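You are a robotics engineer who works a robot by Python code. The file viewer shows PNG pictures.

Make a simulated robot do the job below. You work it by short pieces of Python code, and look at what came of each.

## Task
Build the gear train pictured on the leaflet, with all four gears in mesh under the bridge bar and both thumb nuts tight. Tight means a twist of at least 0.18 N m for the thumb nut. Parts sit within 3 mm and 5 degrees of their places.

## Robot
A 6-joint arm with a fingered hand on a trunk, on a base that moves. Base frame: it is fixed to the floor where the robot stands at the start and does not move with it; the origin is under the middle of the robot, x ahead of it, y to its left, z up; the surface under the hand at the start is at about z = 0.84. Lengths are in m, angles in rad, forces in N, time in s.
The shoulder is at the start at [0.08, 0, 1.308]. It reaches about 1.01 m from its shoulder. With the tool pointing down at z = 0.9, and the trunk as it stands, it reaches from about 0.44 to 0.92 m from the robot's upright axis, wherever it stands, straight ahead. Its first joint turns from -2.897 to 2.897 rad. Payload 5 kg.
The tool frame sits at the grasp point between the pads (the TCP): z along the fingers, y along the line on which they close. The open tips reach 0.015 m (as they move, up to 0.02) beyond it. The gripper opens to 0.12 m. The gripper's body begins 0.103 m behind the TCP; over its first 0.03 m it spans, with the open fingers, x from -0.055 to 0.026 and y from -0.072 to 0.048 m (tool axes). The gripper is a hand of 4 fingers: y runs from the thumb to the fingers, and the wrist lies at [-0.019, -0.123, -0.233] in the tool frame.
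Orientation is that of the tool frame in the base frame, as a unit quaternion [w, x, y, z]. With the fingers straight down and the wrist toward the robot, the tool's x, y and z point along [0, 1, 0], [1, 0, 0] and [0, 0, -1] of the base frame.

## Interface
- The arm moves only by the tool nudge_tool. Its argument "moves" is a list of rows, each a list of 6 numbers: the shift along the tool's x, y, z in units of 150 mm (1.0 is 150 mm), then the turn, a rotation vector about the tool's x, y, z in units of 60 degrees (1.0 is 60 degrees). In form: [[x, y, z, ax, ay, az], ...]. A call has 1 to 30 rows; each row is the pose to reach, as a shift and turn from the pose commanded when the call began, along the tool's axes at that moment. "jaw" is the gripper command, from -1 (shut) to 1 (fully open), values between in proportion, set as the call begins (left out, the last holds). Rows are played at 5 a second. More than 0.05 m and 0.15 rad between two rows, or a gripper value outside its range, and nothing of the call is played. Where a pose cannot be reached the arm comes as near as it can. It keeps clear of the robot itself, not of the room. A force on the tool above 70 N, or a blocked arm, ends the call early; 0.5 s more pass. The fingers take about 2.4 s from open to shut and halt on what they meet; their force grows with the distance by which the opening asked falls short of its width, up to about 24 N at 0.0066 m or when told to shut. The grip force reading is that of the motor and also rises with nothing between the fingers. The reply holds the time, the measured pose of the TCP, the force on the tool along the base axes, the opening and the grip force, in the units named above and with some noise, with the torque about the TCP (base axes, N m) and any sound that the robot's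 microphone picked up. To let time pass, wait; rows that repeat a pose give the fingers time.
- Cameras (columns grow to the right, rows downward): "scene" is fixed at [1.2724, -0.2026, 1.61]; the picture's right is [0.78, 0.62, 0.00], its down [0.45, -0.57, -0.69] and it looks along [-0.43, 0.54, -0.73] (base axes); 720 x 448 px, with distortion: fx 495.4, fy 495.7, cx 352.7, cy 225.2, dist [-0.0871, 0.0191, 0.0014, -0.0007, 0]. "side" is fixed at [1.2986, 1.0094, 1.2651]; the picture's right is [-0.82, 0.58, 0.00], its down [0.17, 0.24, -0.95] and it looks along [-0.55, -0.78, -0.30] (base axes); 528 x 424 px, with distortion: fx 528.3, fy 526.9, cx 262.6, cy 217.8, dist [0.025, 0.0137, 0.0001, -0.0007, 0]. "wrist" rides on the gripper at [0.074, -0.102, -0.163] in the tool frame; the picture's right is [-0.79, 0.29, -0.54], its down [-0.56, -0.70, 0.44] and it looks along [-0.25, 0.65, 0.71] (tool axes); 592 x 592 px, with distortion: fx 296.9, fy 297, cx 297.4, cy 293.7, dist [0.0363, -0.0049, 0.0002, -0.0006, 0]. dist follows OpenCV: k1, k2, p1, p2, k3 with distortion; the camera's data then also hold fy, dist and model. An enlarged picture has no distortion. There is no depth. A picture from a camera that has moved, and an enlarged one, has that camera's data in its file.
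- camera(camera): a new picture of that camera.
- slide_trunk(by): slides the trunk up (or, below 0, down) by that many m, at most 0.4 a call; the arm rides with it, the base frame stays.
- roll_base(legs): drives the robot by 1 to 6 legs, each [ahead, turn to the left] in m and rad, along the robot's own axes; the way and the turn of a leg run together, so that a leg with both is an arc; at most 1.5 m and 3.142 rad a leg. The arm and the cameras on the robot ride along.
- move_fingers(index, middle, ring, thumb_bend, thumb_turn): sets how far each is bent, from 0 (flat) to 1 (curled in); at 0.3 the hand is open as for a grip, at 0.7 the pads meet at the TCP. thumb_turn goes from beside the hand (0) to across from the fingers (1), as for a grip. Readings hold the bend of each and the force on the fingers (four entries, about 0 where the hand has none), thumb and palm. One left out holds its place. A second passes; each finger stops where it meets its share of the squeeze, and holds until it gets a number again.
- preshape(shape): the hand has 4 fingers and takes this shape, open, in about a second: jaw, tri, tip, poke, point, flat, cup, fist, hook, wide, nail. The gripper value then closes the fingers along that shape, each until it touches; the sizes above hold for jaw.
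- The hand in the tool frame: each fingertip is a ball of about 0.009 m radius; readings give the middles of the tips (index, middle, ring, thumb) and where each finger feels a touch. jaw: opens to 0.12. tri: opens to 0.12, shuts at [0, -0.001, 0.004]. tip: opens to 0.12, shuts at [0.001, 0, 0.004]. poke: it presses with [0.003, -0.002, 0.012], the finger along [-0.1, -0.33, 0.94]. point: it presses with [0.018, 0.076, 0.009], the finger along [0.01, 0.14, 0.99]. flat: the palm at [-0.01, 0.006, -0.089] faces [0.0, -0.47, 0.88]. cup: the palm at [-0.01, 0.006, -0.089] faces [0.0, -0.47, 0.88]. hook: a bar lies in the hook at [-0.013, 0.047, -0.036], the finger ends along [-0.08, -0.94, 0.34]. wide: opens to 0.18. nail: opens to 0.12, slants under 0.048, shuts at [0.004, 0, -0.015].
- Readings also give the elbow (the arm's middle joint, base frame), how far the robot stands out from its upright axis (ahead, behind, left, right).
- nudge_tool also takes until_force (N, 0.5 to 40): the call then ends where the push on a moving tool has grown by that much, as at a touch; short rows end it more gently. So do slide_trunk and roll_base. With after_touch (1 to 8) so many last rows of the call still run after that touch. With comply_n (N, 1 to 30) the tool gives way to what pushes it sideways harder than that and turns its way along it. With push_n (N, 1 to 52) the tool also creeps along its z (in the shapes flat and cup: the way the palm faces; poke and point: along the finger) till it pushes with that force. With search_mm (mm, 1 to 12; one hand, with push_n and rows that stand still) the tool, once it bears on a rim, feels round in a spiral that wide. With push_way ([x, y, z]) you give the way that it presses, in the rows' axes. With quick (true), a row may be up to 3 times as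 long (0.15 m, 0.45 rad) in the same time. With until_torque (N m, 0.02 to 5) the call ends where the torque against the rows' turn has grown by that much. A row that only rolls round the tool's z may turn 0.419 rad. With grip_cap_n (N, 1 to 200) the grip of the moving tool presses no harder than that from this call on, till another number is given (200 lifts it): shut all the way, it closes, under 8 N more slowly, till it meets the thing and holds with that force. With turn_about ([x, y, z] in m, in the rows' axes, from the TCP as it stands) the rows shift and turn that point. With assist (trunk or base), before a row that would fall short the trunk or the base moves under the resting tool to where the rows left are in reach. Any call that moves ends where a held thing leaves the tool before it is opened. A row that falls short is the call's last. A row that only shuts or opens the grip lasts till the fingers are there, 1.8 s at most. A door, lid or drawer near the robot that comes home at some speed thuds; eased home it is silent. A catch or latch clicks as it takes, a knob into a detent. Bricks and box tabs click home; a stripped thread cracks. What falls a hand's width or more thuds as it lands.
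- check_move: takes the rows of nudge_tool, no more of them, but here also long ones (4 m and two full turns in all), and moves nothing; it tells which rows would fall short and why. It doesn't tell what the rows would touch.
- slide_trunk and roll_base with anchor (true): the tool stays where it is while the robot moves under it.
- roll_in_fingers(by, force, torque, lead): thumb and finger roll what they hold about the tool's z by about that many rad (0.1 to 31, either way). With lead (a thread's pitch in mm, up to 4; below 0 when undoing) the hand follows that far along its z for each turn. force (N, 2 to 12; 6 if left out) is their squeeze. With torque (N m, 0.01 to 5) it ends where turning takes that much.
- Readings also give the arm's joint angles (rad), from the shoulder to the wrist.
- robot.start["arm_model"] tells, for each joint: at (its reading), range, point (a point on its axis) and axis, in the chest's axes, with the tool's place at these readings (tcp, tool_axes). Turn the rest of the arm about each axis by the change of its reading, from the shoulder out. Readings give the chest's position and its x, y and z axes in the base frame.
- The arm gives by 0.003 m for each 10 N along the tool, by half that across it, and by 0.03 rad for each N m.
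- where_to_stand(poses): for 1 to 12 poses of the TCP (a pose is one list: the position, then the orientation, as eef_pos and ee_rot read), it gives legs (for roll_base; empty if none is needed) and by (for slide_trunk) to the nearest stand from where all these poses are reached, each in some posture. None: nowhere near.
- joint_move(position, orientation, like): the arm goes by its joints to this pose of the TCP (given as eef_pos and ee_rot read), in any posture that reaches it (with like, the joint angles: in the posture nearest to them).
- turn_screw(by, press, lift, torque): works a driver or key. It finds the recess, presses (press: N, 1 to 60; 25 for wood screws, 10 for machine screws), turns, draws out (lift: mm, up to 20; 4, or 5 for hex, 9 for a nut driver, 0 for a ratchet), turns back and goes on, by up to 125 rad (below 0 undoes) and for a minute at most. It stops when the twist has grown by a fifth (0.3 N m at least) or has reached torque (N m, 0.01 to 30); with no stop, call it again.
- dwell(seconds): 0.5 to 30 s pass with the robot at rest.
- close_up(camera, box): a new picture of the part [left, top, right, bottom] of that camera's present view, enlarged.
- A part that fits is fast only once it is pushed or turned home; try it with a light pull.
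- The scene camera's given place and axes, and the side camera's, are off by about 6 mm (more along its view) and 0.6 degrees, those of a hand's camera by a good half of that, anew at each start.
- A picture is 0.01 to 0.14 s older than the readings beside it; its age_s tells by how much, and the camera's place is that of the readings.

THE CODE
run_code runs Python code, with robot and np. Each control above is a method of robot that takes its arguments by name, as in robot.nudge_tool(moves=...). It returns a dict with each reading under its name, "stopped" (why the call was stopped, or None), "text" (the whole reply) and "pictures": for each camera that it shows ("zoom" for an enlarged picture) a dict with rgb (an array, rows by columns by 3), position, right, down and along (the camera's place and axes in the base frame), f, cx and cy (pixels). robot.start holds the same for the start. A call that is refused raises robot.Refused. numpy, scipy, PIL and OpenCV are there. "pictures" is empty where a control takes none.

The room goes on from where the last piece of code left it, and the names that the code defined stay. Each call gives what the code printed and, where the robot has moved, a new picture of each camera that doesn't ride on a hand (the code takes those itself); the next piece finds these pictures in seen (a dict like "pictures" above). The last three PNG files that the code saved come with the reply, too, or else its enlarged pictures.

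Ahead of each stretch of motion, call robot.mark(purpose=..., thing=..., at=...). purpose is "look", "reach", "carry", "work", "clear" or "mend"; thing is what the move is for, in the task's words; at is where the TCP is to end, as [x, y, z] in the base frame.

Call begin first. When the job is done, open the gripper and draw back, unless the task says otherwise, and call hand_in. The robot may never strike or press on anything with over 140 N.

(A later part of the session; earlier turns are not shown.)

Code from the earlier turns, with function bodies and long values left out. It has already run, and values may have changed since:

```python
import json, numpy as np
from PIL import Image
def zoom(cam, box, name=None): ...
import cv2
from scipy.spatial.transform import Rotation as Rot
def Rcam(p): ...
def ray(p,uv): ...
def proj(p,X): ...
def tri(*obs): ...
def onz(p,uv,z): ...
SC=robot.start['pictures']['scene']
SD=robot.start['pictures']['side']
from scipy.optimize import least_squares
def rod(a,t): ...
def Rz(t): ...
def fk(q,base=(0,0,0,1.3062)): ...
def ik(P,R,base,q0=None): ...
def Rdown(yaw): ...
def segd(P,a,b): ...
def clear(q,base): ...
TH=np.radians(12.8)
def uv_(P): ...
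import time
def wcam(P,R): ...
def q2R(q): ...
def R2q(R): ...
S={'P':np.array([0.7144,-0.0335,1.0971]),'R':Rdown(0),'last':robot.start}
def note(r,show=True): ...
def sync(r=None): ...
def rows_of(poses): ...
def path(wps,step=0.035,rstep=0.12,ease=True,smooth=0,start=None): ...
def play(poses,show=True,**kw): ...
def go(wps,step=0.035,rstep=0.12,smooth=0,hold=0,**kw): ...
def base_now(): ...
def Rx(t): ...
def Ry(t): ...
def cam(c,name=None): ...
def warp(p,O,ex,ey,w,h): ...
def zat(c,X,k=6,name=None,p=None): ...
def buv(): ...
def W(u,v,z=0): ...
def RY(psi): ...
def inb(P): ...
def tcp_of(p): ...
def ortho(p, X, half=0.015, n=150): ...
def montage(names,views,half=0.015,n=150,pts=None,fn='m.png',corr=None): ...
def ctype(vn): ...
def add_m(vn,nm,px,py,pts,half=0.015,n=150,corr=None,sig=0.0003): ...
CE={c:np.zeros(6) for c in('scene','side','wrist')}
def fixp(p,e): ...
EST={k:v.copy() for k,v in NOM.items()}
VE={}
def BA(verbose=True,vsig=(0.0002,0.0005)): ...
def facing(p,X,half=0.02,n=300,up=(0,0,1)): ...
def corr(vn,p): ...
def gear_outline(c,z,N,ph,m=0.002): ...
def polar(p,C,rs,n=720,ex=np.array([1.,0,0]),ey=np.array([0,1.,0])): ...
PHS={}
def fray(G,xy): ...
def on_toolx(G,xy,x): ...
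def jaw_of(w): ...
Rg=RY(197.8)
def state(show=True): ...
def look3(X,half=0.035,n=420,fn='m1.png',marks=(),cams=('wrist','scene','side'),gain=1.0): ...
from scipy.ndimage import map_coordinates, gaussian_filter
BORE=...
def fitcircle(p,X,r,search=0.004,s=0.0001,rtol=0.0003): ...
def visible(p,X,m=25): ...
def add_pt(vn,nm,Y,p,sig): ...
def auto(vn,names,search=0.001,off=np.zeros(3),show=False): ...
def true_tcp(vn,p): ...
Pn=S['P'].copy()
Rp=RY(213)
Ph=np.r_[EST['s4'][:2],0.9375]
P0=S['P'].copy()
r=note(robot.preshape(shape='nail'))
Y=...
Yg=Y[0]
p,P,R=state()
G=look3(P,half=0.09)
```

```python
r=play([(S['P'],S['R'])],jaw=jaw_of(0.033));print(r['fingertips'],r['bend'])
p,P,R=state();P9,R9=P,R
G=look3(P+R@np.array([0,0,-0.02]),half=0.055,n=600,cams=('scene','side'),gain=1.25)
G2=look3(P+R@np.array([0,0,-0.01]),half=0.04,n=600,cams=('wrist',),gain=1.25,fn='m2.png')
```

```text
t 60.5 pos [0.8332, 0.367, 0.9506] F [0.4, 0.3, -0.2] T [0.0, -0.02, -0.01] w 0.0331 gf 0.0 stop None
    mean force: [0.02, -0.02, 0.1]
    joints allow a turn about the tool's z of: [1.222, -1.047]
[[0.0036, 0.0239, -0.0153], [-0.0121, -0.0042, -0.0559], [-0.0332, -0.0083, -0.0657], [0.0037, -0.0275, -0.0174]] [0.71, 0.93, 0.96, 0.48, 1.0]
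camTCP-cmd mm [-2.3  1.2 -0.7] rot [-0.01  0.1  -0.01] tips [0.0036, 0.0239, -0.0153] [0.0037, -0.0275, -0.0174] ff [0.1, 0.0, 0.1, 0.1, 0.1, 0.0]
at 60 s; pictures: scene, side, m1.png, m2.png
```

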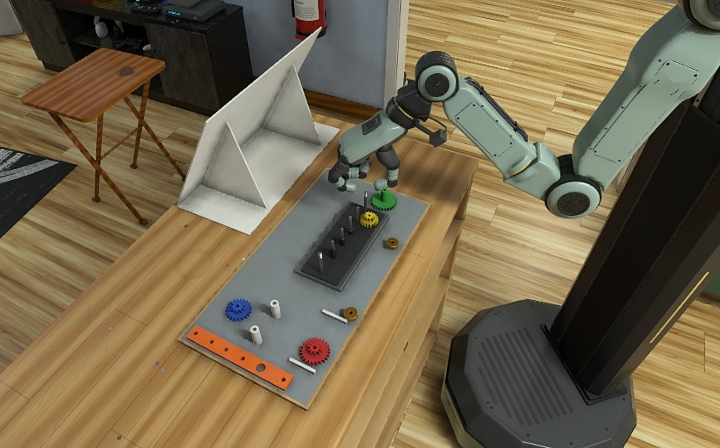

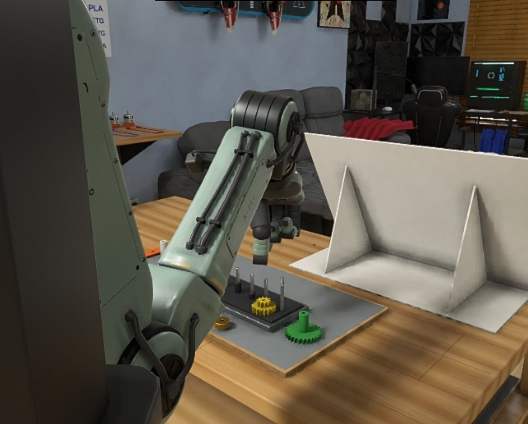

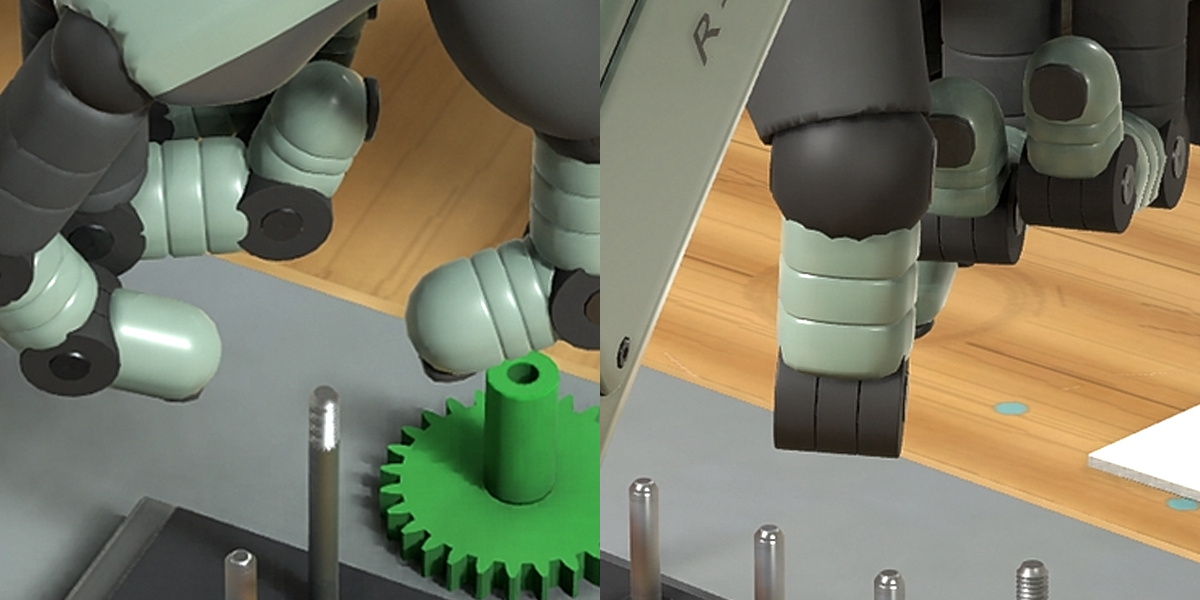

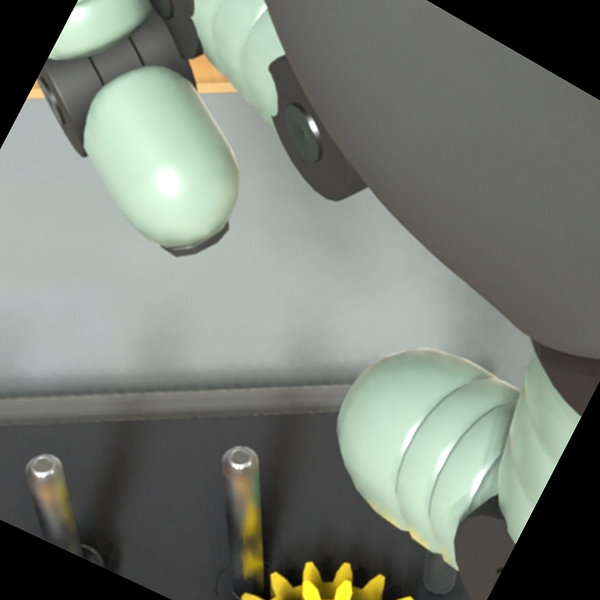

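```python
def views_at(X,k=6,cams=('wrist','scene','side')):
    out={}
    for c in cams:
        p=cam('wrist') if c=='wrist' else {'scene':SC,'side':SD}[c]
        out[c]=zat(c,X,k=k if c!='wrist' else min(k,4.5),p=corr(c,p))
    return out
def bore3(X,r,cams=('scene','side'),search=0.002,Z=None,show=True):
    Z=Z or views_at(X,cams=cams);obs=[]
    for c in cams:
        pc=corr(c,Z[c]);Y,rr,sc=fitcircle(pc,X,r,search=search);obs.append((pc,proj(pc,Y)[0]))
        if show: print(' ',c,((Y-X)*1000)[:2].round(2),round(rr*1000,2),round(sc,2))
    Y,res=tri(*obs)
    if show: print('  ->',Y,uv_(Y),res)
    return Y,Z
def phase(Z,C,N,r0,r1,rin,cams):
    acc=0
    for c in cams:
        p=corr(c,Z[c]);ref=np.percentile(polar(p,C,np.array([rin]))[0],65,axis=0)
        im=polar(p,C,np.linspace(r0,r1,8));acc=acc+np.exp(-(np.linalg.norm(im-ref,axis=2)/25)**2).mean(0)
    F=np.fft.rfft(acc);return (np.degrees(-np.angle(F[N])/N-TH))%(360/N),abs(F[N])/np.median(abs(F[5:40]))
Yg,Z=bore3(Yg,0.0032,cams=('scene','side','wrist'))
Yg,_=bore3(Yg,0.0032,Z=Z)
print('pinion teeth uv',phase(Z,Yg,10,0.0085,0.011,0.0055,Z.keys()))
# hand capsules in the tool frame, tip shape at about 22 mm opening
def hand_caps(w=0.022):
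    d=(w-0.046)/2
    return {'idx1':([0,0.0323+d,0.005],[0.002,0.0399+d*0.8,-0.010],0.0105),'idx2':([0.002,0.0399+d*0.8,-0.010],[0.005,0.0475+d*0.4,-0.039],0.012),'idx3':([0.005,0.0475+d*0.4,-0.039],[0.012,0.035,-0.085],0.012),
    'th1':([0,-0.033-d,0.0036],[0,-0.045-d*0.8,-0.02],0.013),'th2':([0,-0.045-d*0.8,-0.02],[0,-0.047-d*0.4,-0.055],0.014),'th3':([0,-0.047-d*0.4,-0.06],[0,-0.04,-0.11],0.02),
    'mid1':([-0.008,0.002,-0.035],[-0.017,0.002,-0.035],0.0095),'mid2':([-0.0125,0.002,-0.035],[-0.0125,0.034,-0.0335],0.0105),'mid3':([-0.008,0.034,-0.0335],[-0.017,0.034,-0.0335],0.0095),'mid0':([-0.012,-0.005,-0.055],[-0.0125,0.002,-0.035],0.0095),
    'rg1':([-0.03,-0.009,-0.046],[-0.04,-0.009,-0.046],0.0095),'rg2':([-0.035,-0.009,-0.046],[-0.036,0.029,-0.039],0.0105),'rg3':([-0.031,0.029,-0.039],[-0.042,0.029,-0.039],0.0095)}
def cyl_pts(C,r,z0):
    a=np.linspace(0,2*np.pi,12,endpoint=False);return np.array([[C[0]+r*np.cos(t),C[1]+r*np.sin(t),z] for z in np.r_[np.arange(z0,C[2],0.003),C[2]-0.0005] for t in a])
OBST={n:cyl_pts(EST[n],0.003,0.865) for n in('postA','postB','s1','s2','s3','s4')}
def hand_clear(P,R,w=0.022,obst=None,top=3):
    out=[]
    for on,pts in (obst or OBST).items():
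        L=(pts-P)@R
        for cn,(a,b,r) in hand_caps(w).items(): out.append((round((segd(L,np.array(a,float),np.array(b,float))-r)*1000,1),on,cn))
    return sorted(out)[:top]
PINCH=np.array([0.0005,-0.0003,0.0045])
for psi in (255,262,270,280):
    for tl in (0,10,18):
        R=RY(psi)@Ry(-np.radians(tl));P=Yg+[0,0,-0.0003]-R@PINCH
        print(psi,tl,np.round(uv_(R[:,2]),2),hand_clear(P,R,0.025))
```

```text
scene [ 0.03 -0.04] 3.15 0.6
  side [-0.16 -1.05] 3.21 0.52
  wrist [-0.27  0.15] 3.19 0.59
  -> [0.8434 0.3739 0.8827] [0.9053 0.1778] [0.0002, 0.0003, 0.0004]
  scene [ 0.1  -0.25] 3.15 0.6
  side [ 0.15 -0.22] 3.21 0.52
  -> [0.8435 0.3737 0.8826] [0.9053 0.1775] [0.0, 0.0]
pinion teeth uv (np.float64(14.537546264325421), np.float64(42.711913419129885))
255 0 [0. 0.] [(np.float64(0.5), 's4', 'mid2'), (np.float64(1.4), 's3', 'idx2'), (np.float64(2.7), 's4', 'idx1')]
255 10 [-0.17  0.04] [(np.float64(2.6), 's4', 'idx1'), (np.float64(4.0), 's4', 'mid2'), (np.float64(5.2), 's3', 'idx2')]
255 18 [-0.3   0.08] [(np.float64(2.6), 's4', 'idx1'), (np.float64(7.7), 's3', 'idx2'), (np.float64(7.8), 's4', 'mid2')]
262 0 [0. 0.] [(np.float64(0.8), 's4', 'mid2'), (np.float64(4.3), 's3', 'mid2'), (np.float64(5.3), 's3', 'idx2')]
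262 10 [-0.17  0.02] [(np.float64(5.2), 's4', 'mid2'), (np.float64(5.3), 's4', 'idx1'), (np.float64(5.8), 'postB', 'th1')]
262 18 [-0.31  0.04] [(np.float64(5.2), 's4', 'idx1'), (np.float64(5.9), 'postB', 'th1'), (np.float64(9.3), 's4', 'mid2')]
270 0 [0. 0.] [(np.float64(1.5), 's4', 'mid2'), (np.float64(2.5), 'postB', 'th1'), (np.float64(3.9), 's3', 'mid3')]
270 10 [-0.17 -0.  ] [(np.float64(2.7), 'postB', 'th1'), (np.float64(6.6), 's4', 'mid2'), (np.float64(8.1), 's3', 'mid3')]
270 18 [-0.31 -0.  ] [(np.float64(2.8), 'postB', 'th1'), (np.float64(8.0), 's4', 'idx1'), (np.float64(11.0), 's4', 'mid2')]
280 0 [0. 0.] [(np.float64(-1.8), 'postB', 'th1'), (np.float64(0.5), 'postB', 'th2'), (np.float64(2.5), 's4', 'mid2')]
280 10 [-0.17 -0.03] [(np.float64(-1.2), 'postB', 'th1'), (np.float64(4.1), 'postB', 'th2'), (np.float64(8.1), 's4', 'mid2')]
280 18 [-0.3  -0.05] [(np.float64(-1.0), 'postB', 'th1'), (np.float64(7.1), 'postB', 'th2'), (np.float64(11.5), 's4', 'idx1')]
at 60 s; pictures: 267_zoom.png, 268_zoom.png, 270_zoom.png
```

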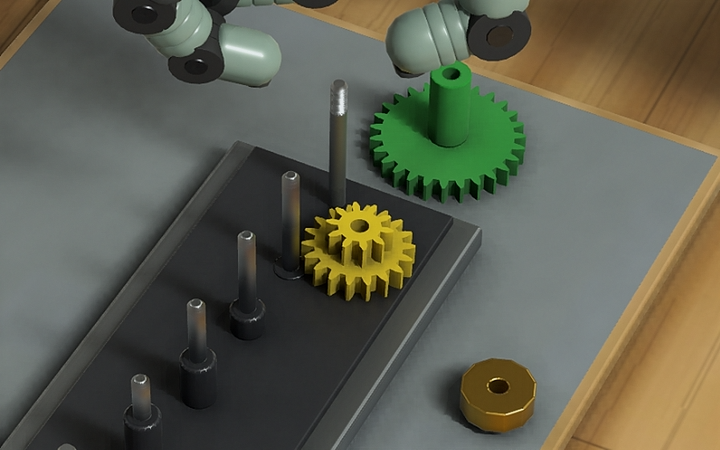

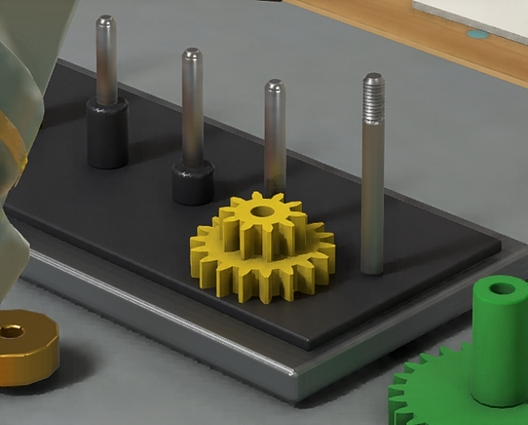

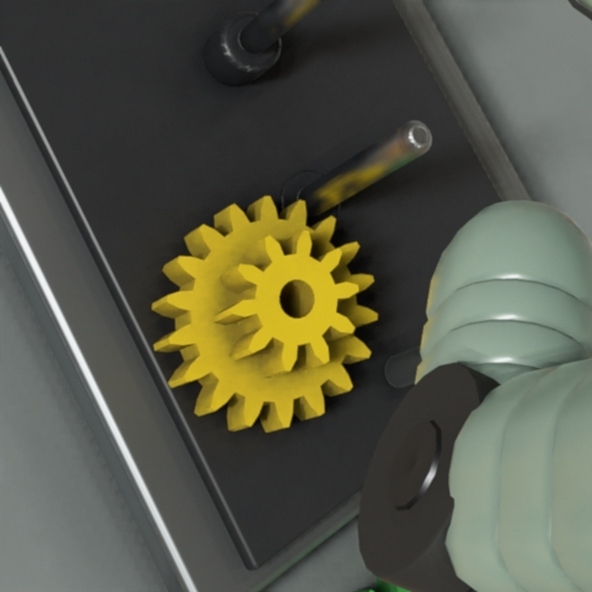

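```python
SHAFT={'postA':(0.895,0.908),'postB':(0.895,0.908),'s1':(0.897,0.908),'s2':(0.895,0.908),'s3':(0.895,0.908),'s4':(0.895,0.908)}
def shaft_az(pc,C,z0,z1,r=0.003,search=0.003):
    d=C-pc['position'];t=np.cross(d,[0,0,1]);t/=np.linalg.norm(t);s=0.00005;half=r+search+0.001;n=int(2*half/s);m=24
    O=np.r_[C[:2],z1]-t*(n-1)/2*s
    im=warp(pc,O,t*s,np.array([0,0,-(z1-z0)/m]),n,m).astype(float)
    if (im.sum(2)==0).mean()>0.02: return None
    g=np.linalg.norm(np.gradient(gaussian_filter(np.log(im+15),(1,2.5,0)),axis=1),axis=2)
    g=np.sqrt(g).mean(0)**2;k=int(round(r/s));sc=np.sqrt(g[:-2*k]*g[2*k:]);i=np.argmax(sc)
    off=(i+k-(n-1)/2)*s;return off,t,sc[i]/np.median(g)
STATIC=['green','nut2','nut1','sp1','sp2','blue','red','h1','h6']
def locate(shafts=None,bores=None,show=True,tips=True):
    p=cam('wrist');pc=corr('x',p);obs=[]
    for nm in (shafts if shafts is not None else SHAFT):
        if not visible(pc,EST[nm],15): continue
        z0,z1=SHAFT[nm];z=zat('wrist',np.r_[EST[nm][:2],(z0+z1)/2+0.005],p=pc,k=6);zc=corr('x',z)
        a=shaft_az(zc,EST[nm],z0,z1)
        if a and a[2]>2.0:
            Y=np.r_[EST[nm][:2],(z0+z1)/2]+a[0]*a[1];obs.append(('az',nm,Y,a[1]));
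            if tips:
                Yt,rr,sc=fitcircle(zc,EST[nm]+a[0]*a[1],0.0019 if 'post' in nm else 0.0016,search=0.0018)
                if abs((Yt-Y)@a[1])<0.0004 and sc>0.24: obs.append(('tip',nm,Yt,None))
    for nm in (bores if bores is not None else STATIC):
        if not visible(pc,EST[nm],15): continue
        zc=corr('x',zat('wrist',EST[nm],p=pc,k=6));Y,rr,sc=fitcircle(zc,EST[nm],BORE[nm],search=0.003)
        if sc>0.36 and abs(rr-BORE[nm])<0.00025: obs.append(('bore',nm,Y,None))
    Rc=Rcam(pc);o=pc['position']
    def f(e,raw=False):
        R2=Rc@Rot.from_rotvec(e[3:]).as_matrix();o2=o+Rc@e[:3];res=[];rw=[]
        for kind,nm,Y,t in obs:
            d=R2@Rc.T@(Y-o);d/=np.linalg.norm(d);v=EST[nm]-o2
            if kind=='az':
                n=np.cross(d,[0,0,1]);n/=np.linalg.norm(n);res.append(v@n/0.0002);rw.append(abs(v@n))
            else:
                w=v-d*(v@d);res+=list(w/(0.0002 if kind=='bore' else 0.0005));rw.append(np.linalg.norm(w))
        if raw: return rw
        return np.r_[res,e[:3]/0.001,e[3:]/0.002]
    s=least_squares(f,np.zeros(6),x_scale=0.001,loss='cauchy',f_scale=2.0);VE['cur']=s.x
    P,R=tcp_of(fixp(p,s.x))
    if show: print('locate',[(k[0]+':'+n,round(x*1000,1)) for (k,n,_,_),x in zip(obs,f(s.x,True))],'\n  true-read mm',((P-tcp_of(p)[0])*1000).round(1),'true-cmd mm',((P-S['P'])*1000).round(1),'rot',np.degrees(Rot.from_matrix(R@S['R'].T).as_rotvec()).round(2),'P',P)
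    return p,P,R
def corr(vn,p): return fixp(p,CE[ctype(vn)]+VE.get('cur' if vn=='wrist' else vn,np.zeros(6)))
t0=time.time();p,P,R=locate();print(time.time()-t0)
Yg,Z=bore3(Yg,0.0032,cams=('scene','side','wrist'))
R=RY(250)@Ry(-np.radians(18))@Rx(np.radians(-1.0));print(R[:,1])
Pq=Yg+[0,0,-0.0003]-R@PINCH
for dz in (0,0.01,0.02,0.03): print(dz,hand_clear(Pq+[0,0,dz],R,0.0245))
print(ik(Pq,R,base_now(),S['last']['joint angles']),ik(Pq+[0,0,0.06],R,base_now(),S['last']['joint angles']))
for psi in (205,215,225,235):
    R2=Rz(np.radians(psi-250))@R
    print(psi,hand_clear(np.r_[EST['s4'][:2],0.8832]-R2@PINCH,R2,0.03))
Image.fromarray(p['rgb']).save('w.png')
```

```text
locate [('a:postA', np.float64(0.1)), ('t:postA', np.float64(0.1)), ('a:postB', np.float64(0.1)), ('a:s1', np.float64(0.2)), ('t:s1', np.float64(0.1)), ('a:s2', np.float64(0.0)), ('t:s2', np.float64(0.2)), ('a:s3', np.float64(0.1)), ('t:s3', np.float64(0.1)), ('a:s4', np.float64(0.0)), ('t:s4', np.float64(0.3)), ('b:green', np.float64(0.0)), ('b:nut2', np.float64(0.0)), ('b:sp1', np.float64(0.0)), ('b:sp2', np.float64(0.0)), ('b:blue', np.float64(0.0)), ('b:h1', np.float64(0.0))] 
  true-read mm [-0.  -0.6 -0.7] true-cmd mm [-2.4  0.6 -1.4] rot [-0.08  0.07 -0.08] P [0.8324 0.3671 0.9498]
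6.793073415756226
  scene [-0.02  0.01] 3.13 0.6
  side [0.11 0.16] 3.22 0.55
  wrist [-0.01 -0.09] 3.17 0.59
  -> [0.8435 0.3736 0.8826] [0.9053 0.1775] [0.0001, 0.0001, 0.0001]
[-0.12   -0.9926  0.0166]
0 [(np.float64(0.7), 's4', 'idx1'), (np.float64(5.5), 's3', 'idx2'), (np.float64(6.9), 's4', 'mid2')]
0.01 [(np.float64(0.7), 's4', 'idx1'), (np.float64(5.7), 's3', 'idx2'), (np.float64(7.7), 's3', 'idx1')]
0.02 [(np.float64(0.8), 's4', 'idx1'), (np.float64(7.2), 's3', 'idx2'), (np.float64(8.7), 's3', 'idx1')]
0.03 [(np.float64(0.9), 's4', 'idx1'), (np.float64(10.2), 'postB', 'th1'), (np.float64(12.3), 's3', 'idx2')]
(array([ 0.5403, -0.0029,  0.    ,  2.0854,  0.4237, -1.4842, -1.0579]), np.float64(1.369961954210216e-13)) (array([ 0.5403,  0.0711,  0.    ,  2.1976,  0.4236, -1.6542, -0.9814]), np.float64(2.2426327990080056e-10))
205 [(np.float64(4.0), 's4', 'mid1'), (np.float64(4.2), 's4', 'mid2'), (np.float64(5.3), 's4', 'mid0')]
215 [(np.float64(3.9), 's4', 'mid1'), (np.float64(4.2), 's4', 'mid2'), (np.float64(5.3), 's4', 'mid0')]
225 [(np.float64(3.3), 's3', 'idx2'), (np.float64(4.0), 's4', 'mid1'), (np.float64(4.2), 's4', 'mid2')]
235 [(np.float64(-2.3), 's3', 'idx2'), (np.float64(-0.0), 's3', 'idx1'), (np.float64(4.0), 's4', 'mid1')]
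at 60 s; pictures: w.png
```

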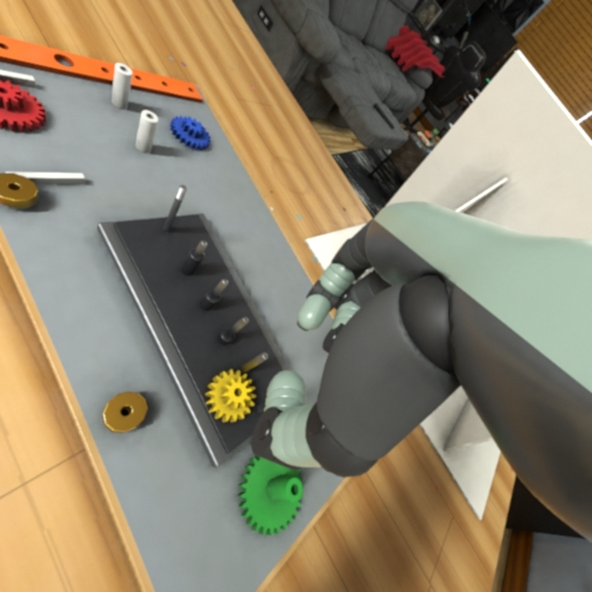

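```python
S['P'],S['R']=P.copy(),tcp_of(fixp(p,VE['cur']))[1]
Rg=RY(251)@Ry(-np.radians(18))@Rx(np.radians(-1.0))
Pq=Yg+[0,0,-0.0003]-Rg@PINCH+0.0004*RY(251)[:,0]
robot.mark(purpose='mend',thing='yellow gear',at=Pq.tolist())
note(robot.preshape(shape='tip'),False)
ps=path([(Pq+[0,0,0.06],Rg)],step=0.01,rstep=0.09)
ps+=path([(Pq+[0,0,0.042],Rg)],step=0.008,start=ps[-1])
print(len(ps),min(hand_clear(P_,R_,0.03)[0] for P_,R_ in ps))
r=play(ps+[ps[-1]],jaw=jaw_of(0.0235))
print(r['fingertips'])
p,P,R=locate()
G=look3(Yg+[0,0,0.02],half=0.05)
```

```text
14 (np.float64(8.6), 's4', 'idx1')
t 65.0 pos [0.8469, 0.373, 0.9278] F [-0.2, -0.4, 0.1] T [0.01, 0.0, 0.05] w 0.0224 gf 0.0 stop None
    joints allow a turn about the tool's z of: [2.443, -0.698]
[[0.0008, 0.02, 0.0039], [-0.0118, -0.0044, -0.0551], [-0.0327, -0.0077, -0.0655], [-0.0002, -0.0216, 0.0033]]
locate [('a:postA', np.float64(0.0)), ('t:postA', np.float64(0.1)), ('a:postB', np.float64(1.1)), ('a:s1', np.float64(0.1)), ('t:s1', np.float64(0.2)), ('a:s2', np.float64(0.1)), ('t:s2', np.float64(0.1)), ('a:s3', np.float64(0.2)), ('a:s4', np.float64(0.0)), ('t:s4', np.float64(0.2)), ('b:green', np.float64(0.1)), ('b:nut2', np.float64(0.1)), ('b:nut1', np.float64(0.1)), ('b:sp1', np.float64(0.1)), ('b:sp2', np.float64(0.1)), ('b:red', np.float64(0.0)), ('b:h6', np.float64(0.0))] 
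  true-read mm [-0.  -0.7  0. ] true-cmd mm [ 1.9 -0.7 -1.1] rot [ 0.12 -0.16 -0.26] P [0.8466 0.3725 0.9276]
at 65 s; pictures: scene, side, m1.png
```

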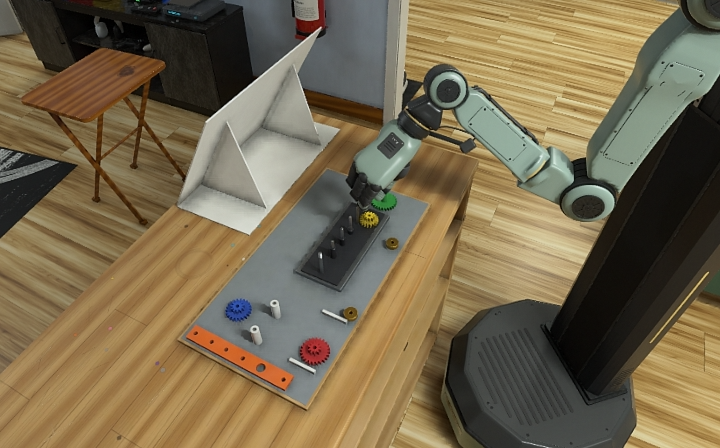

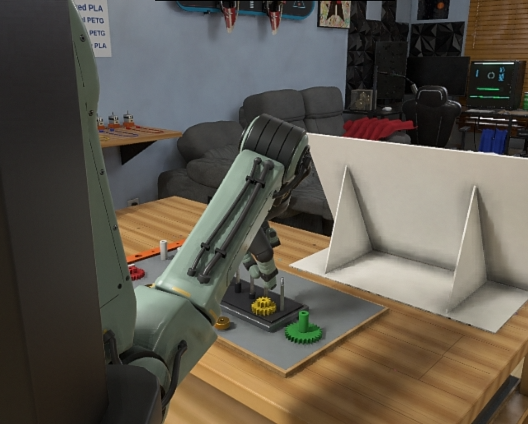

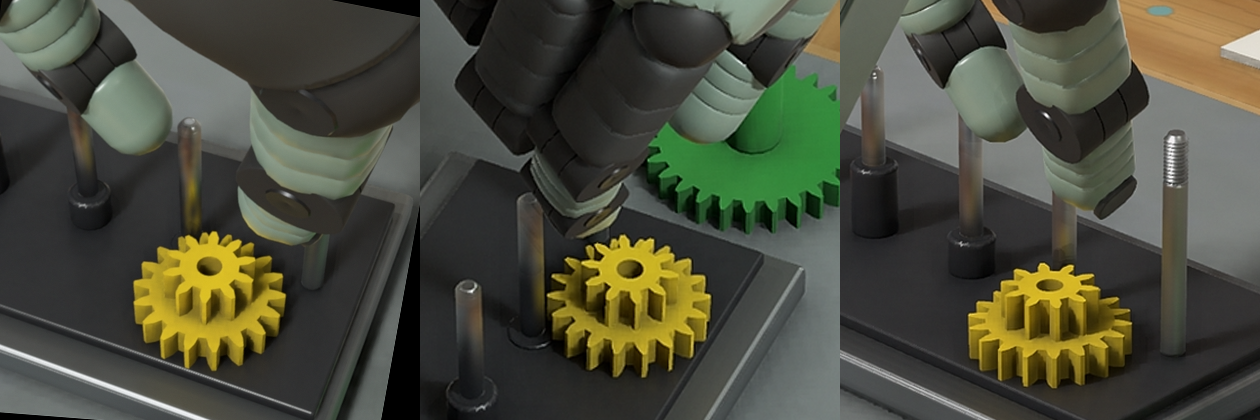

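```python
S['P']=S['P']+0.7*(P-S['P'])
r=go([(Pq+[0,0,0.03],Rg),(Pq+[0,0,0.002],Rg)],step=0.007,jaw=jaw_of(0.0255),hold=1)
print(r['fingertips'])
p,P,R=locate(shafts=['postA','s1','s2','s4'])
print('gear top in tool',R.T@(Yg-P))
G=look3(Yg,half=0.04)
```

```text
t 66.8 pos [0.8443, 0.3726, 0.8894] F [-0.2, 0.0, -0.6] T [0.01, 0.0, 0.05] w 0.0249 gf 0.0 stop None
    joints allow a turn about the tool's z of: [2.618, -0.873]
[[0.001, 0.0219, 0.0054], [-0.0118, -0.0044, -0.0551], [-0.0327, -0.0077, -0.0655], [0.0004, -0.0235, 0.0043]]
locate [('a:postA', np.float64(0.0)), ('t:postA', np.float64(0.1)), ('a:s1', np.float64(0.1)), ('t:s1', np.float64(0.1)), ('a:s2', np.float64(0.1)), ('a:s4', np.float64(0.0)), ('b:green', np.float64(0.0)), ('b:nut2', np.float64(0.0)), ('b:nut1', np.float64(0.1)), ('b:sp1', np.float64(0.1)), ('b:red', np.float64(0.0)), ('b:h6', np.float64(0.0))] 
  true-read mm [ 0.9 -0.4 -0.5] true-cmd mm [-0.7 -0.8  0.2] rot [ 0.08 -0.17 -0.3 ] P [0.844  0.3725 0.889 ]
gear top in tool [ 0.0013 -0.0012  0.0063]
at 67 s; pictures: scene, side, m1.png
```

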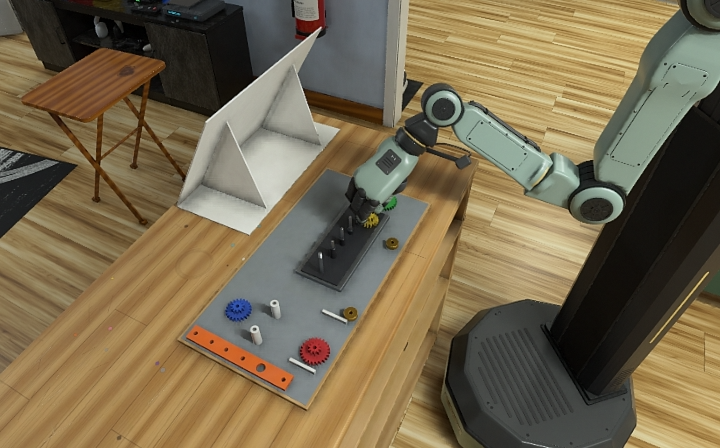

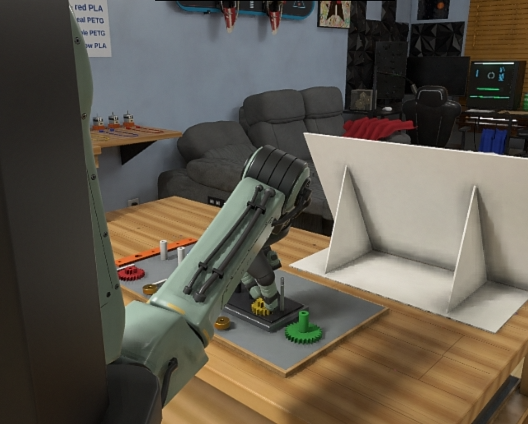

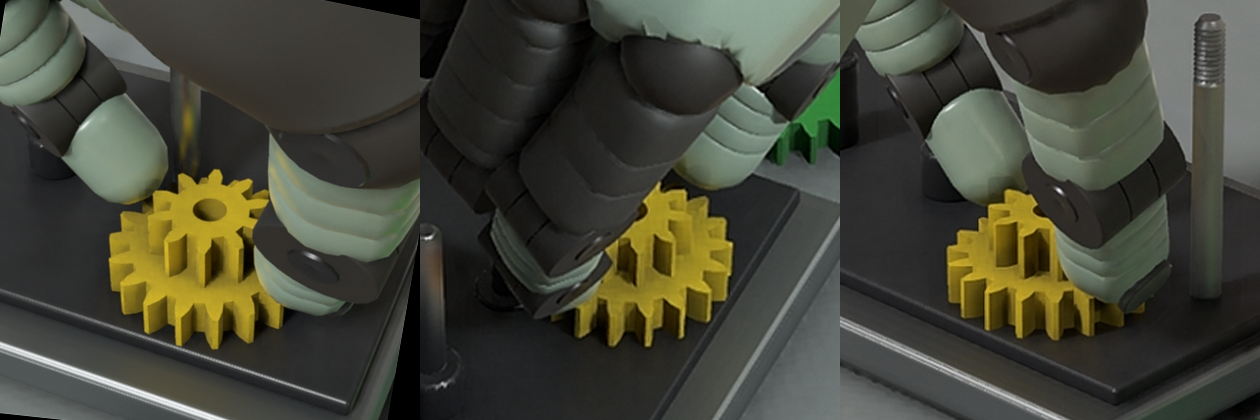

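```python
def way(R=None): 
    R=S['R'] if R is None else R
    return [float(x) for x in R.T@np.array([0,0,-1.])]
Pn=S['P']+Rg@np.array([0,-0.0008,0])-[0,0,0.001]
r=play([(Pn,Rg)]*5,push_n=3,push_way=way());print(r['fingertips'][0],r['fingertips'][3],r['finger forces'])
r=play([(S['P'],S['R'])]*5,push_n=3,push_way=way(),jaw=-1,grip_cap_n=6);print(r['fingertips'][0],r['fingertips'][3],r['finger forces'])
p,P,R=locate(shafts=['postA','s1','s2','s4'])
print('gear top in tool',R.T@(Yg-P))
G=look3(Yg,half=0.04)
```

```text
t 68.0 pos [0.8452, 0.3733, 0.8854] F [0.6, 0.0, 4.1] T [-0.06, 0.05, 0.02] w 0.025 gf 0.0 stop None
    mean force: [0.16, -0.12, 1.15]
    touch: [[0.0002, 0.019, 0.0129], -, -, [0.004, -0.0174, 0.012]]
    joints allow a turn about the tool's z of: [2.618, -0.873]
[0.001, 0.0219, 0.0054] [0.0004, -0.0235, 0.0043] [2.6, 0.1, 0.0, 0.0, 0.5, 0.1]
t 69.5 pos [0.8445, 0.3728, 0.8874] F [0.8, 1.1, 3.0] T [-0.05, -0.05, -0.04] w 0.0168 gf 6.2 stop None
    mean force: [0.24, -0.52, 2.84]
    touch: [[0.0017, 0.0124, 0.0083], -, -, [-0.0016, -0.0143, 0.0059]]
    joints allow a turn about the tool's z of: [2.618, -0.873]
[0.0024, 0.016, 0.0049] [-0.0002, -0.0194, 0.0042] [7.6, 0.0, 0.0, 0.1, 6.1, 0.0]
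locate [('a:postA', np.float64(0.1)), ('a:s1', np.float64(0.1)), ('t:s1', np.float64(0.2)), ('a:s2', np.float64(0.1)), ('b:green', np.float64(0.0)), ('b:nut2', np.float64(0.0)), ('b:nut1', np.float64(0.1)), ('b:sp1', np.float64(0.1)), ('b:red', np.float64(0.1)), ('b:h6', np.float64(0.0))] 
  true-read mm [-1.  -0.9  0.6] true-cmd mm [-0.4  1.  -1.9] rot [0.05 0.07 0.06] P [0.8441 0.3738 0.8855]
gear top in tool [0.0003 0.0001 0.0029]
at 70 s; pictures: scene, side, m1.png
```

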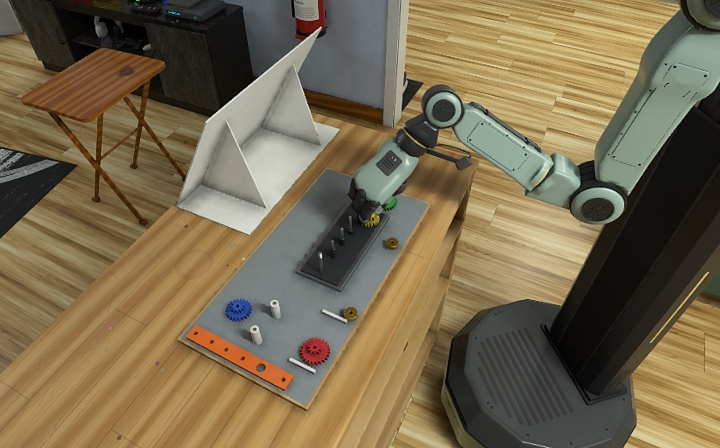

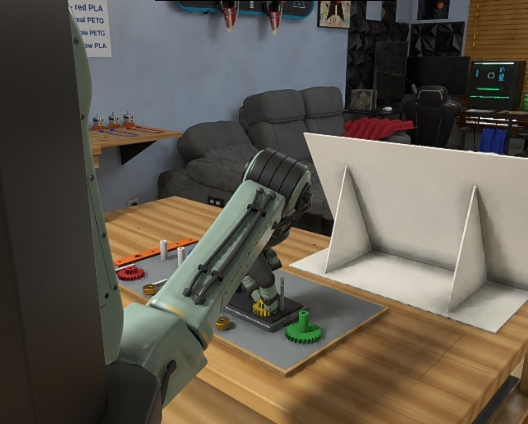

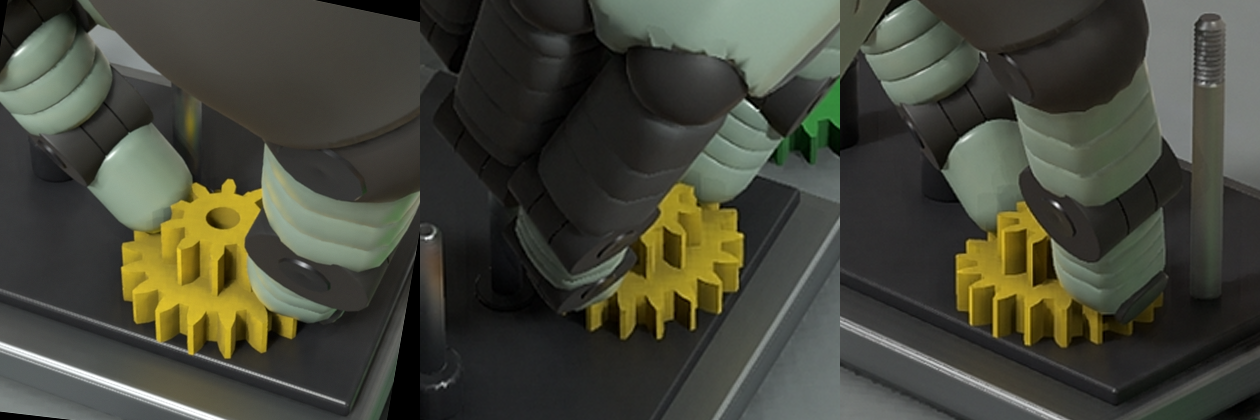

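```python
def intool(Y,P,R): return R.T@(Y-P)
S['P'],S['R']=P.copy(),R.copy()
def held_top(guess_tool,P,R,r=0.0032,cams=('wrist','scene','side'),search=0.003):
    return bore3(P+R@guess_tool,r,cams=cams,search=search)
Z=views_at(Yg);Y0=fitcircle(corr('wrist',Z['wrist']),Yg,0.0032,search=0.004)[0];g0=intool(Y0,P,R);print('before lift',g0)
robot.mark(purpose='carry',thing='yellow gear',at=[float(EST['s4'][0]),float(EST['s4'][1]),0.888])
Pn=S['P'].copy();Rn=S['R'].copy()
r=play([(Pn+[0,0,dz],Rn) for dz in (0.003,0.008,0.013,0.016)],grip_cap_n=4);print(r['fingertips'][0],r['fingertips'][3],r['finger forces'])
p,P,R=locate(shafts=['postA','s1','s2'])
Z=views_at(P+R@g0);Y1=fitcircle(corr('wrist',Z['wrist']),P+R@g0,0.0032,search=0.004)[0];print('after lift (same depth)',intool(Y1,P,R))
G=look3(P+R@g0,half=0.04,marks=[P+R@g0])
```

```text
before lift [ 0.0004 -0.0033  0.0028]
t 70.7 pos [0.8443, 0.3737, 0.9002] F [0.3, -0.2, -0.7] T [-0.03, -0.01, 0.0] w 0.018 gf 3.1 stop None
    touch: [[0.0025, 0.0112, 0.0062], -, -, [-0.0001, -0.0146, 0.0057]]
    joints allow a turn about the tool's z of: [2.443, -0.698]
[0.0024, 0.016, 0.0049] [-0.0005, -0.0211, 0.0028] [3.7, 0.1, 0.0, 0.1, 3.4, 0.0]
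locate [('a:postA', np.float64(0.0)), ('t:postA', np.float64(0.2)), ('a:s1', np.float64(0.1)), ('t:s1', np.float64(0.2)), ('a:s2', np.float64(0.1)), ('t:s2', np.float64(1.3)), ('b:green', np.float64(0.1)), ('b:nut2', np.float64(0.0)), ('b:nut1', np.float64(0.1)), ('b:sp1', np.float64(0.1)), ('b:red', np.float64(0.0)), ('b:h6', np.float64(0.0))] 
  true-read mm [-0.2 -0.2 -0.6] true-cmd mm [ 0.1  0.  -2. ] rot [ 0.1  -0.02 -0.01] P [0.8442 0.3738 0.8995]
after lift (same depth) [ 0.0012 -0.0034  0.0026]
at 71 s; pictures: scene, side, m1.png
```

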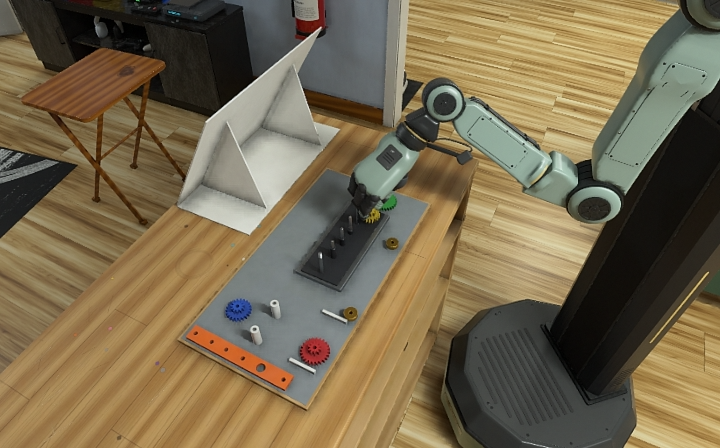

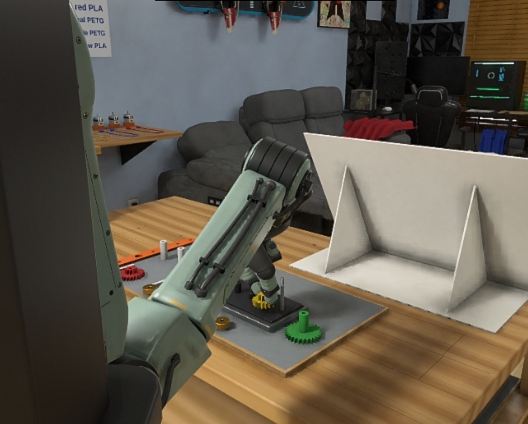

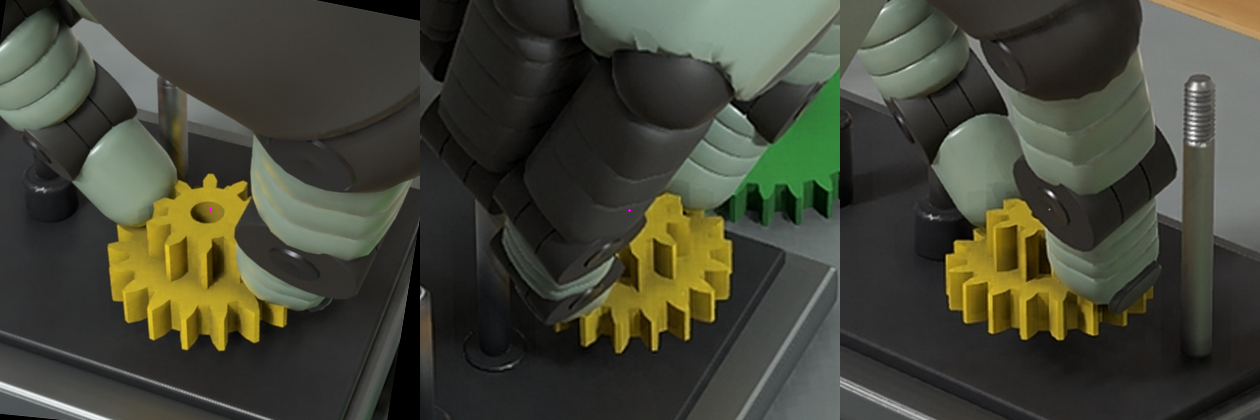

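```python
GEAR={'yellow':(18,10),'blue':(22,11),'red':(24,10),'green':(27,0)}
HW,HT=0.008,0.0173
def halfang(N,r,m=0.002,bl=0.0003):
    rp=N*m/2;rb=rp*np.cos(np.radians(20));inv=lambda a:np.tan(a)-a
    return (np.pi*m/2-bl)/(2*rp)+inv(np.radians(20))-inv(np.arccos(np.minimum(1,rb/np.maximum(r,rb))))
def outline(N,ph,m=0.002):
    rp=N*m/2;rs=np.linspace(rp-1.25*m,rp+m,7);P=[]
    for k in range(N):
        a=ph+2*np.pi*k/N
        P+=[(r,a-halfang(N,r)) for r in rs]+[(r,a+halfang(N,r)) for r in rs[::-1]]
    P=np.array(P);return np.stack([P[:,0]*np.cos(P[:,1]),P[:,0]*np.sin(P[:,1])],1)
def inside(N,ph,xy,m=0.002):
    r=np.hypot(xy[...,0],xy[...,1]);a=np.arctan2(xy[...,1],xy[...,0])-ph;p=2*np.pi/N;a=abs((a+p/2)%p-p/2);rp=N*m/2
    return (r<rp-1.25*m)|((r<rp+m)&(a<halfang(N,r)))
def edge_pts(xy,z):
    nx=np.roll(xy,-1,0);mid=(xy+nx)/2;t=nx-xy;t/=np.linalg.norm(t,axis=1,keepdims=True)
    return np.c_[mid,np.full(len(mid),z)],np.c_[t,np.zeros(len(t))]
def circ(r,n=48):
    a=np.arange(n)*2*np.pi/n;return np.stack([r*np.cos(a),r*np.sin(a)],1)
def gear_model(g):
    # origin: middle of the underside; wheel tooth along x
    Nw,Np=GEAR[g];parts=[(outline(Nw,0),HW),(outline(Nw,0),0)]
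    if Np:
        dp=PHS[g,'pin'][1]-PHS[g,'wheel'][1];parts+=[(outline(Np,dp),HT),(circ(0.00317,60),HT)]
        occ=lambda X:((X[...,2]>0)&(X[...,2]<HW)&inside(Nw,0,X))|((X[...,2]>=HW)&(X[...,2]<HT)&inside(Np,dp,X)&(np.hypot(X[...,0],X[...,1])>0.0032))
    else:
        H=0.0382;parts+=[(circ(0.0074,60),H),(circ(0.00317,60),H)]
        occ=lambda X:((X[...,2]>0)&(X[...,2]<HW)&inside(Nw,0,X))|((X[...,2]>=HW)&(X[...,2]<H)&(np.hypot(X[...,0],X[...,1])<0.0074))
    E=[edge_pts(*a) for a in parts];X=np.vstack([e[0] for e in E]);T=np.vstack([e[1] for e in E])
    return X,T,occ
HUE={'yellow':(25,7),'blue':(112,9),'red':(179,7),'green':(63,12),'bar':(10,5),'nut':(20,8)}
def cmask(rgb,g):
    h=cv2.cvtColor(rgb,cv2.COLOR_RGB2HSV).astype(int);h0,dh=HUE[g];d=abs((h[...,0]-h0+90)%180-90)
    return (d<=dh)&(h[...,1]>(150 if g in('yellow','bar','nut') else 115))&(h[...,2]>18)
def fit_model(model,Z,C,R,mask,ranges=(0.0012,0.0008,0.0005,0.0003,0.0003),prior=(0.003,0.15),fn=None,cams=None):
    X,T,occ=model;cams=cams or list(Z);data={}
    for c in cams:
        pc=corr(c,Z[c]);L=gaussian_filter(np.log(pc['rgb'].astype(float)+20),(1,1,0));M=cv2.dilate(mask(pc['rgb']).astype(np.uint8),np.ones((3,3)))
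        data[c]=(pc,L,M)
    C0,R0=C.copy(),R.copy();used={}
    for rg in ranges:
        J=[];res=[];wt=[]
        for c,(pc,L,M) in data.items():
            o=R.T@(pc['position']-C);d=o-X;d/=np.linalg.norm(d,axis=1,keepdims=True)
            vis=~occ(X[:,None,:]+d[:,None,:]*np.r_[0.0004,0.0008,np.arange(0.0013,0.06,0.0008)][None,:,None]).any(1)
            Xw=C+X[vis]@R.T;Tw=T[vis]@R.T;uv=proj(pc,Xw);t=proj(pc,Xw+Tw*1e-4)-uv;tl=np.linalg.norm(t,axis=1,keepdims=True);t/=tl;n=np.c_[-t[:,1],t[:,0]]
            sc=pc['f']/((C-pc['position'])@Rcam(pc)[:,2]);k=max(2,int(rg*sc));ss=np.arange(-k-1,k+1.01,0.5)
            px=uv[:,None,:]+ss[None,:,None]*n[:,None,:];h,w=M.shape
            ok=(px.min((1,2))>1)&(px[...,0].max(1)<w-2)&(px[...,1].max(1)<h-2)
            pr=np.stack([map_coordinates(L[...,i],[px[...,1],px[...,0]],order=1) for i in range(3)],-1)
            gr=np.linalg.norm(pr[:,2:]-pr[:,:-2],axis=2);s2=ss[1:-1];i=np.argmax(gr*np.exp(-(s2/(1.5*k))**2),1);ar=np.arange(len(i));off=s2[i];gm=gr[ar,i]
            hit=uv+off[:,None]*n;ok&=(gm>0.05)&(i>0)&(i<len(s2)-1)&(map_coordinates(M,[hit[:,1],hit[:,0]],order=0)>0)&(map_coordinates(M,[uv[:,1],uv[:,0]],order=0)+map_coordinates(M,[(uv+n*2)[:,1],(uv+n*2)[:,0]],order=0)+map_coordinates(M,[(uv-n*2)[:,1],(uv-n*2)[:,0]],order=0)>0)
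            Jc=[]
            for j in range(6):
                e=np.zeros(6);e[j]=1e-5;Jc.append((((proj(pc,Xw+e[:3]+np.cross(e[3:],Xw-C))-uv)/1e-5)*n).sum(1)/sc)
            J.append(np.array(Jc).T[ok]);res.append(off[ok]/sc);wt.append(np.minimum(gm[ok]/0.15,1));used[c]=uv[ok]
        J=np.vstack(J);res=np.concatenate(res);wt=np.concatenate(wt);x=np.zeros(6)
        x0=np.r_[C-C0,Rot.from_matrix(R@R0.T).as_rotvec()];Wp=np.diag(1/np.repeat(prior,3)**2)
        for it in range(8):
            w=wt/(1+((res-J@x)/(rg*0.35))**2)/0.0004**2;H=J.T@(J*w[:,None])+Wp;x=np.linalg.solve(H,J.T@(w*res)-Wp@x0)
        C=C+x[:3];R=Rot.from_rotvec(x[3:]).as_matrix()@R
    info=dict(n={c:len(u) for c,u in used.items()},med=round(float(np.median(abs(res-J@x)))*1000,3),sd=(np.sqrt(np.diag(np.linalg.inv(H)))*[1e3,1e3,1e3,57.3,57.3,57.3]).round(2))
    if fn:
        ims=[]
        for c,(pc,L,M) in data.items():
            u=used[c];cx,cy=proj(pc,C+R@X.mean(0))[0];sc=pc['f']/((C-pc['position'])@Rcam(pc)[:,2]);hh=(np.linalg.norm(X-X.mean(0),axis=1).max()+0.006)*sc;kk=210/hh
            A=np.array([[kk,0,210-cx*kk],[0,kk,210-cy*kk]]);im=cv2.warpAffine(pc['rgb'],A,(420,420),flags=cv2.INTER_CUBIC)
            for a in u: cv2.circle(im,(int(round(a[0]*kk+A[0,2])),int(round(a[1]*kk+A[1,2]))),1,(255,0,255),-1)
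            ims.append(im)
        Image.fromarray(np.hstack(ims)).save(fn)
    return C,R,info
MOD={g:gear_model(g) for g in GEAR}
def gear_fit(g,C,R,Z=None,scan=None,fn='m1.png',cams=None,**kw):
    Z=Z or views_at(C+R[:,2]*0.01,k=6);mask=lambda im:cmask(im,g);best=None
    for a in (scan if scan is not None else [0]):
        o=fit_model(MOD[g],Z,C,R@Rz(np.radians(a)),mask,cams=cams,**kw);s=sum(o[2]['n'].values())/(o[2]['med']+0.03)
        if best is None or s>best[0]: best=(s,o,a)
    C,R,info=fit_model(MOD[g],Z,best[1][0],best[1][1],mask,ranges=(0.0005,0.0003,0.0003),fn=fn,cams=cams)
    print(g,'bottom',C,'uv',uv_(C),'tilt uv deg',np.degrees(uv_(R[:,2])).round(1),'wheel tooth uv',round(np.degrees(np.arctan2(R[1,0],R[0,0])-TH),1),info,'scan',best[2])
    return C,R
top=P+R@intool(Y1,P,R)
dp=np.degrees(PHS['yellow','pin'][1]-PHS['yellow','wheel'][1])
a0=14.5-dp+np.degrees(TH)
Cg,Rgear=gear_fit('yellow',top-[0,0,HT],Rz(np.radians(a0)),scan=[0,4,-4,36,72,108,144,40,76,112,148,32,68,104,140])
print('in tool: bottom',intool(Cg,P,R),'top',intool(Cg+Rgear[:,2]*HT,P,R))
```

```text
yellow bottom [0.844  0.3769 0.8784] uv [0.9065 0.1805] tilt uv deg [-0.1 -1.3] wheel tooth uv 7.4 {'n': {'wrist': 288, 'scene': 210, 'side': 220}, 'med': 0.076, 'sd': array([0.05, 0.08, 0.05, 0.2 , 0.21, 0.19])} scan 0
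in tool: bottom [ 0.006  -0.0034  0.0201] top [ 0.0008 -0.0027  0.0036]
at 71 s; pictures: m1.png
```

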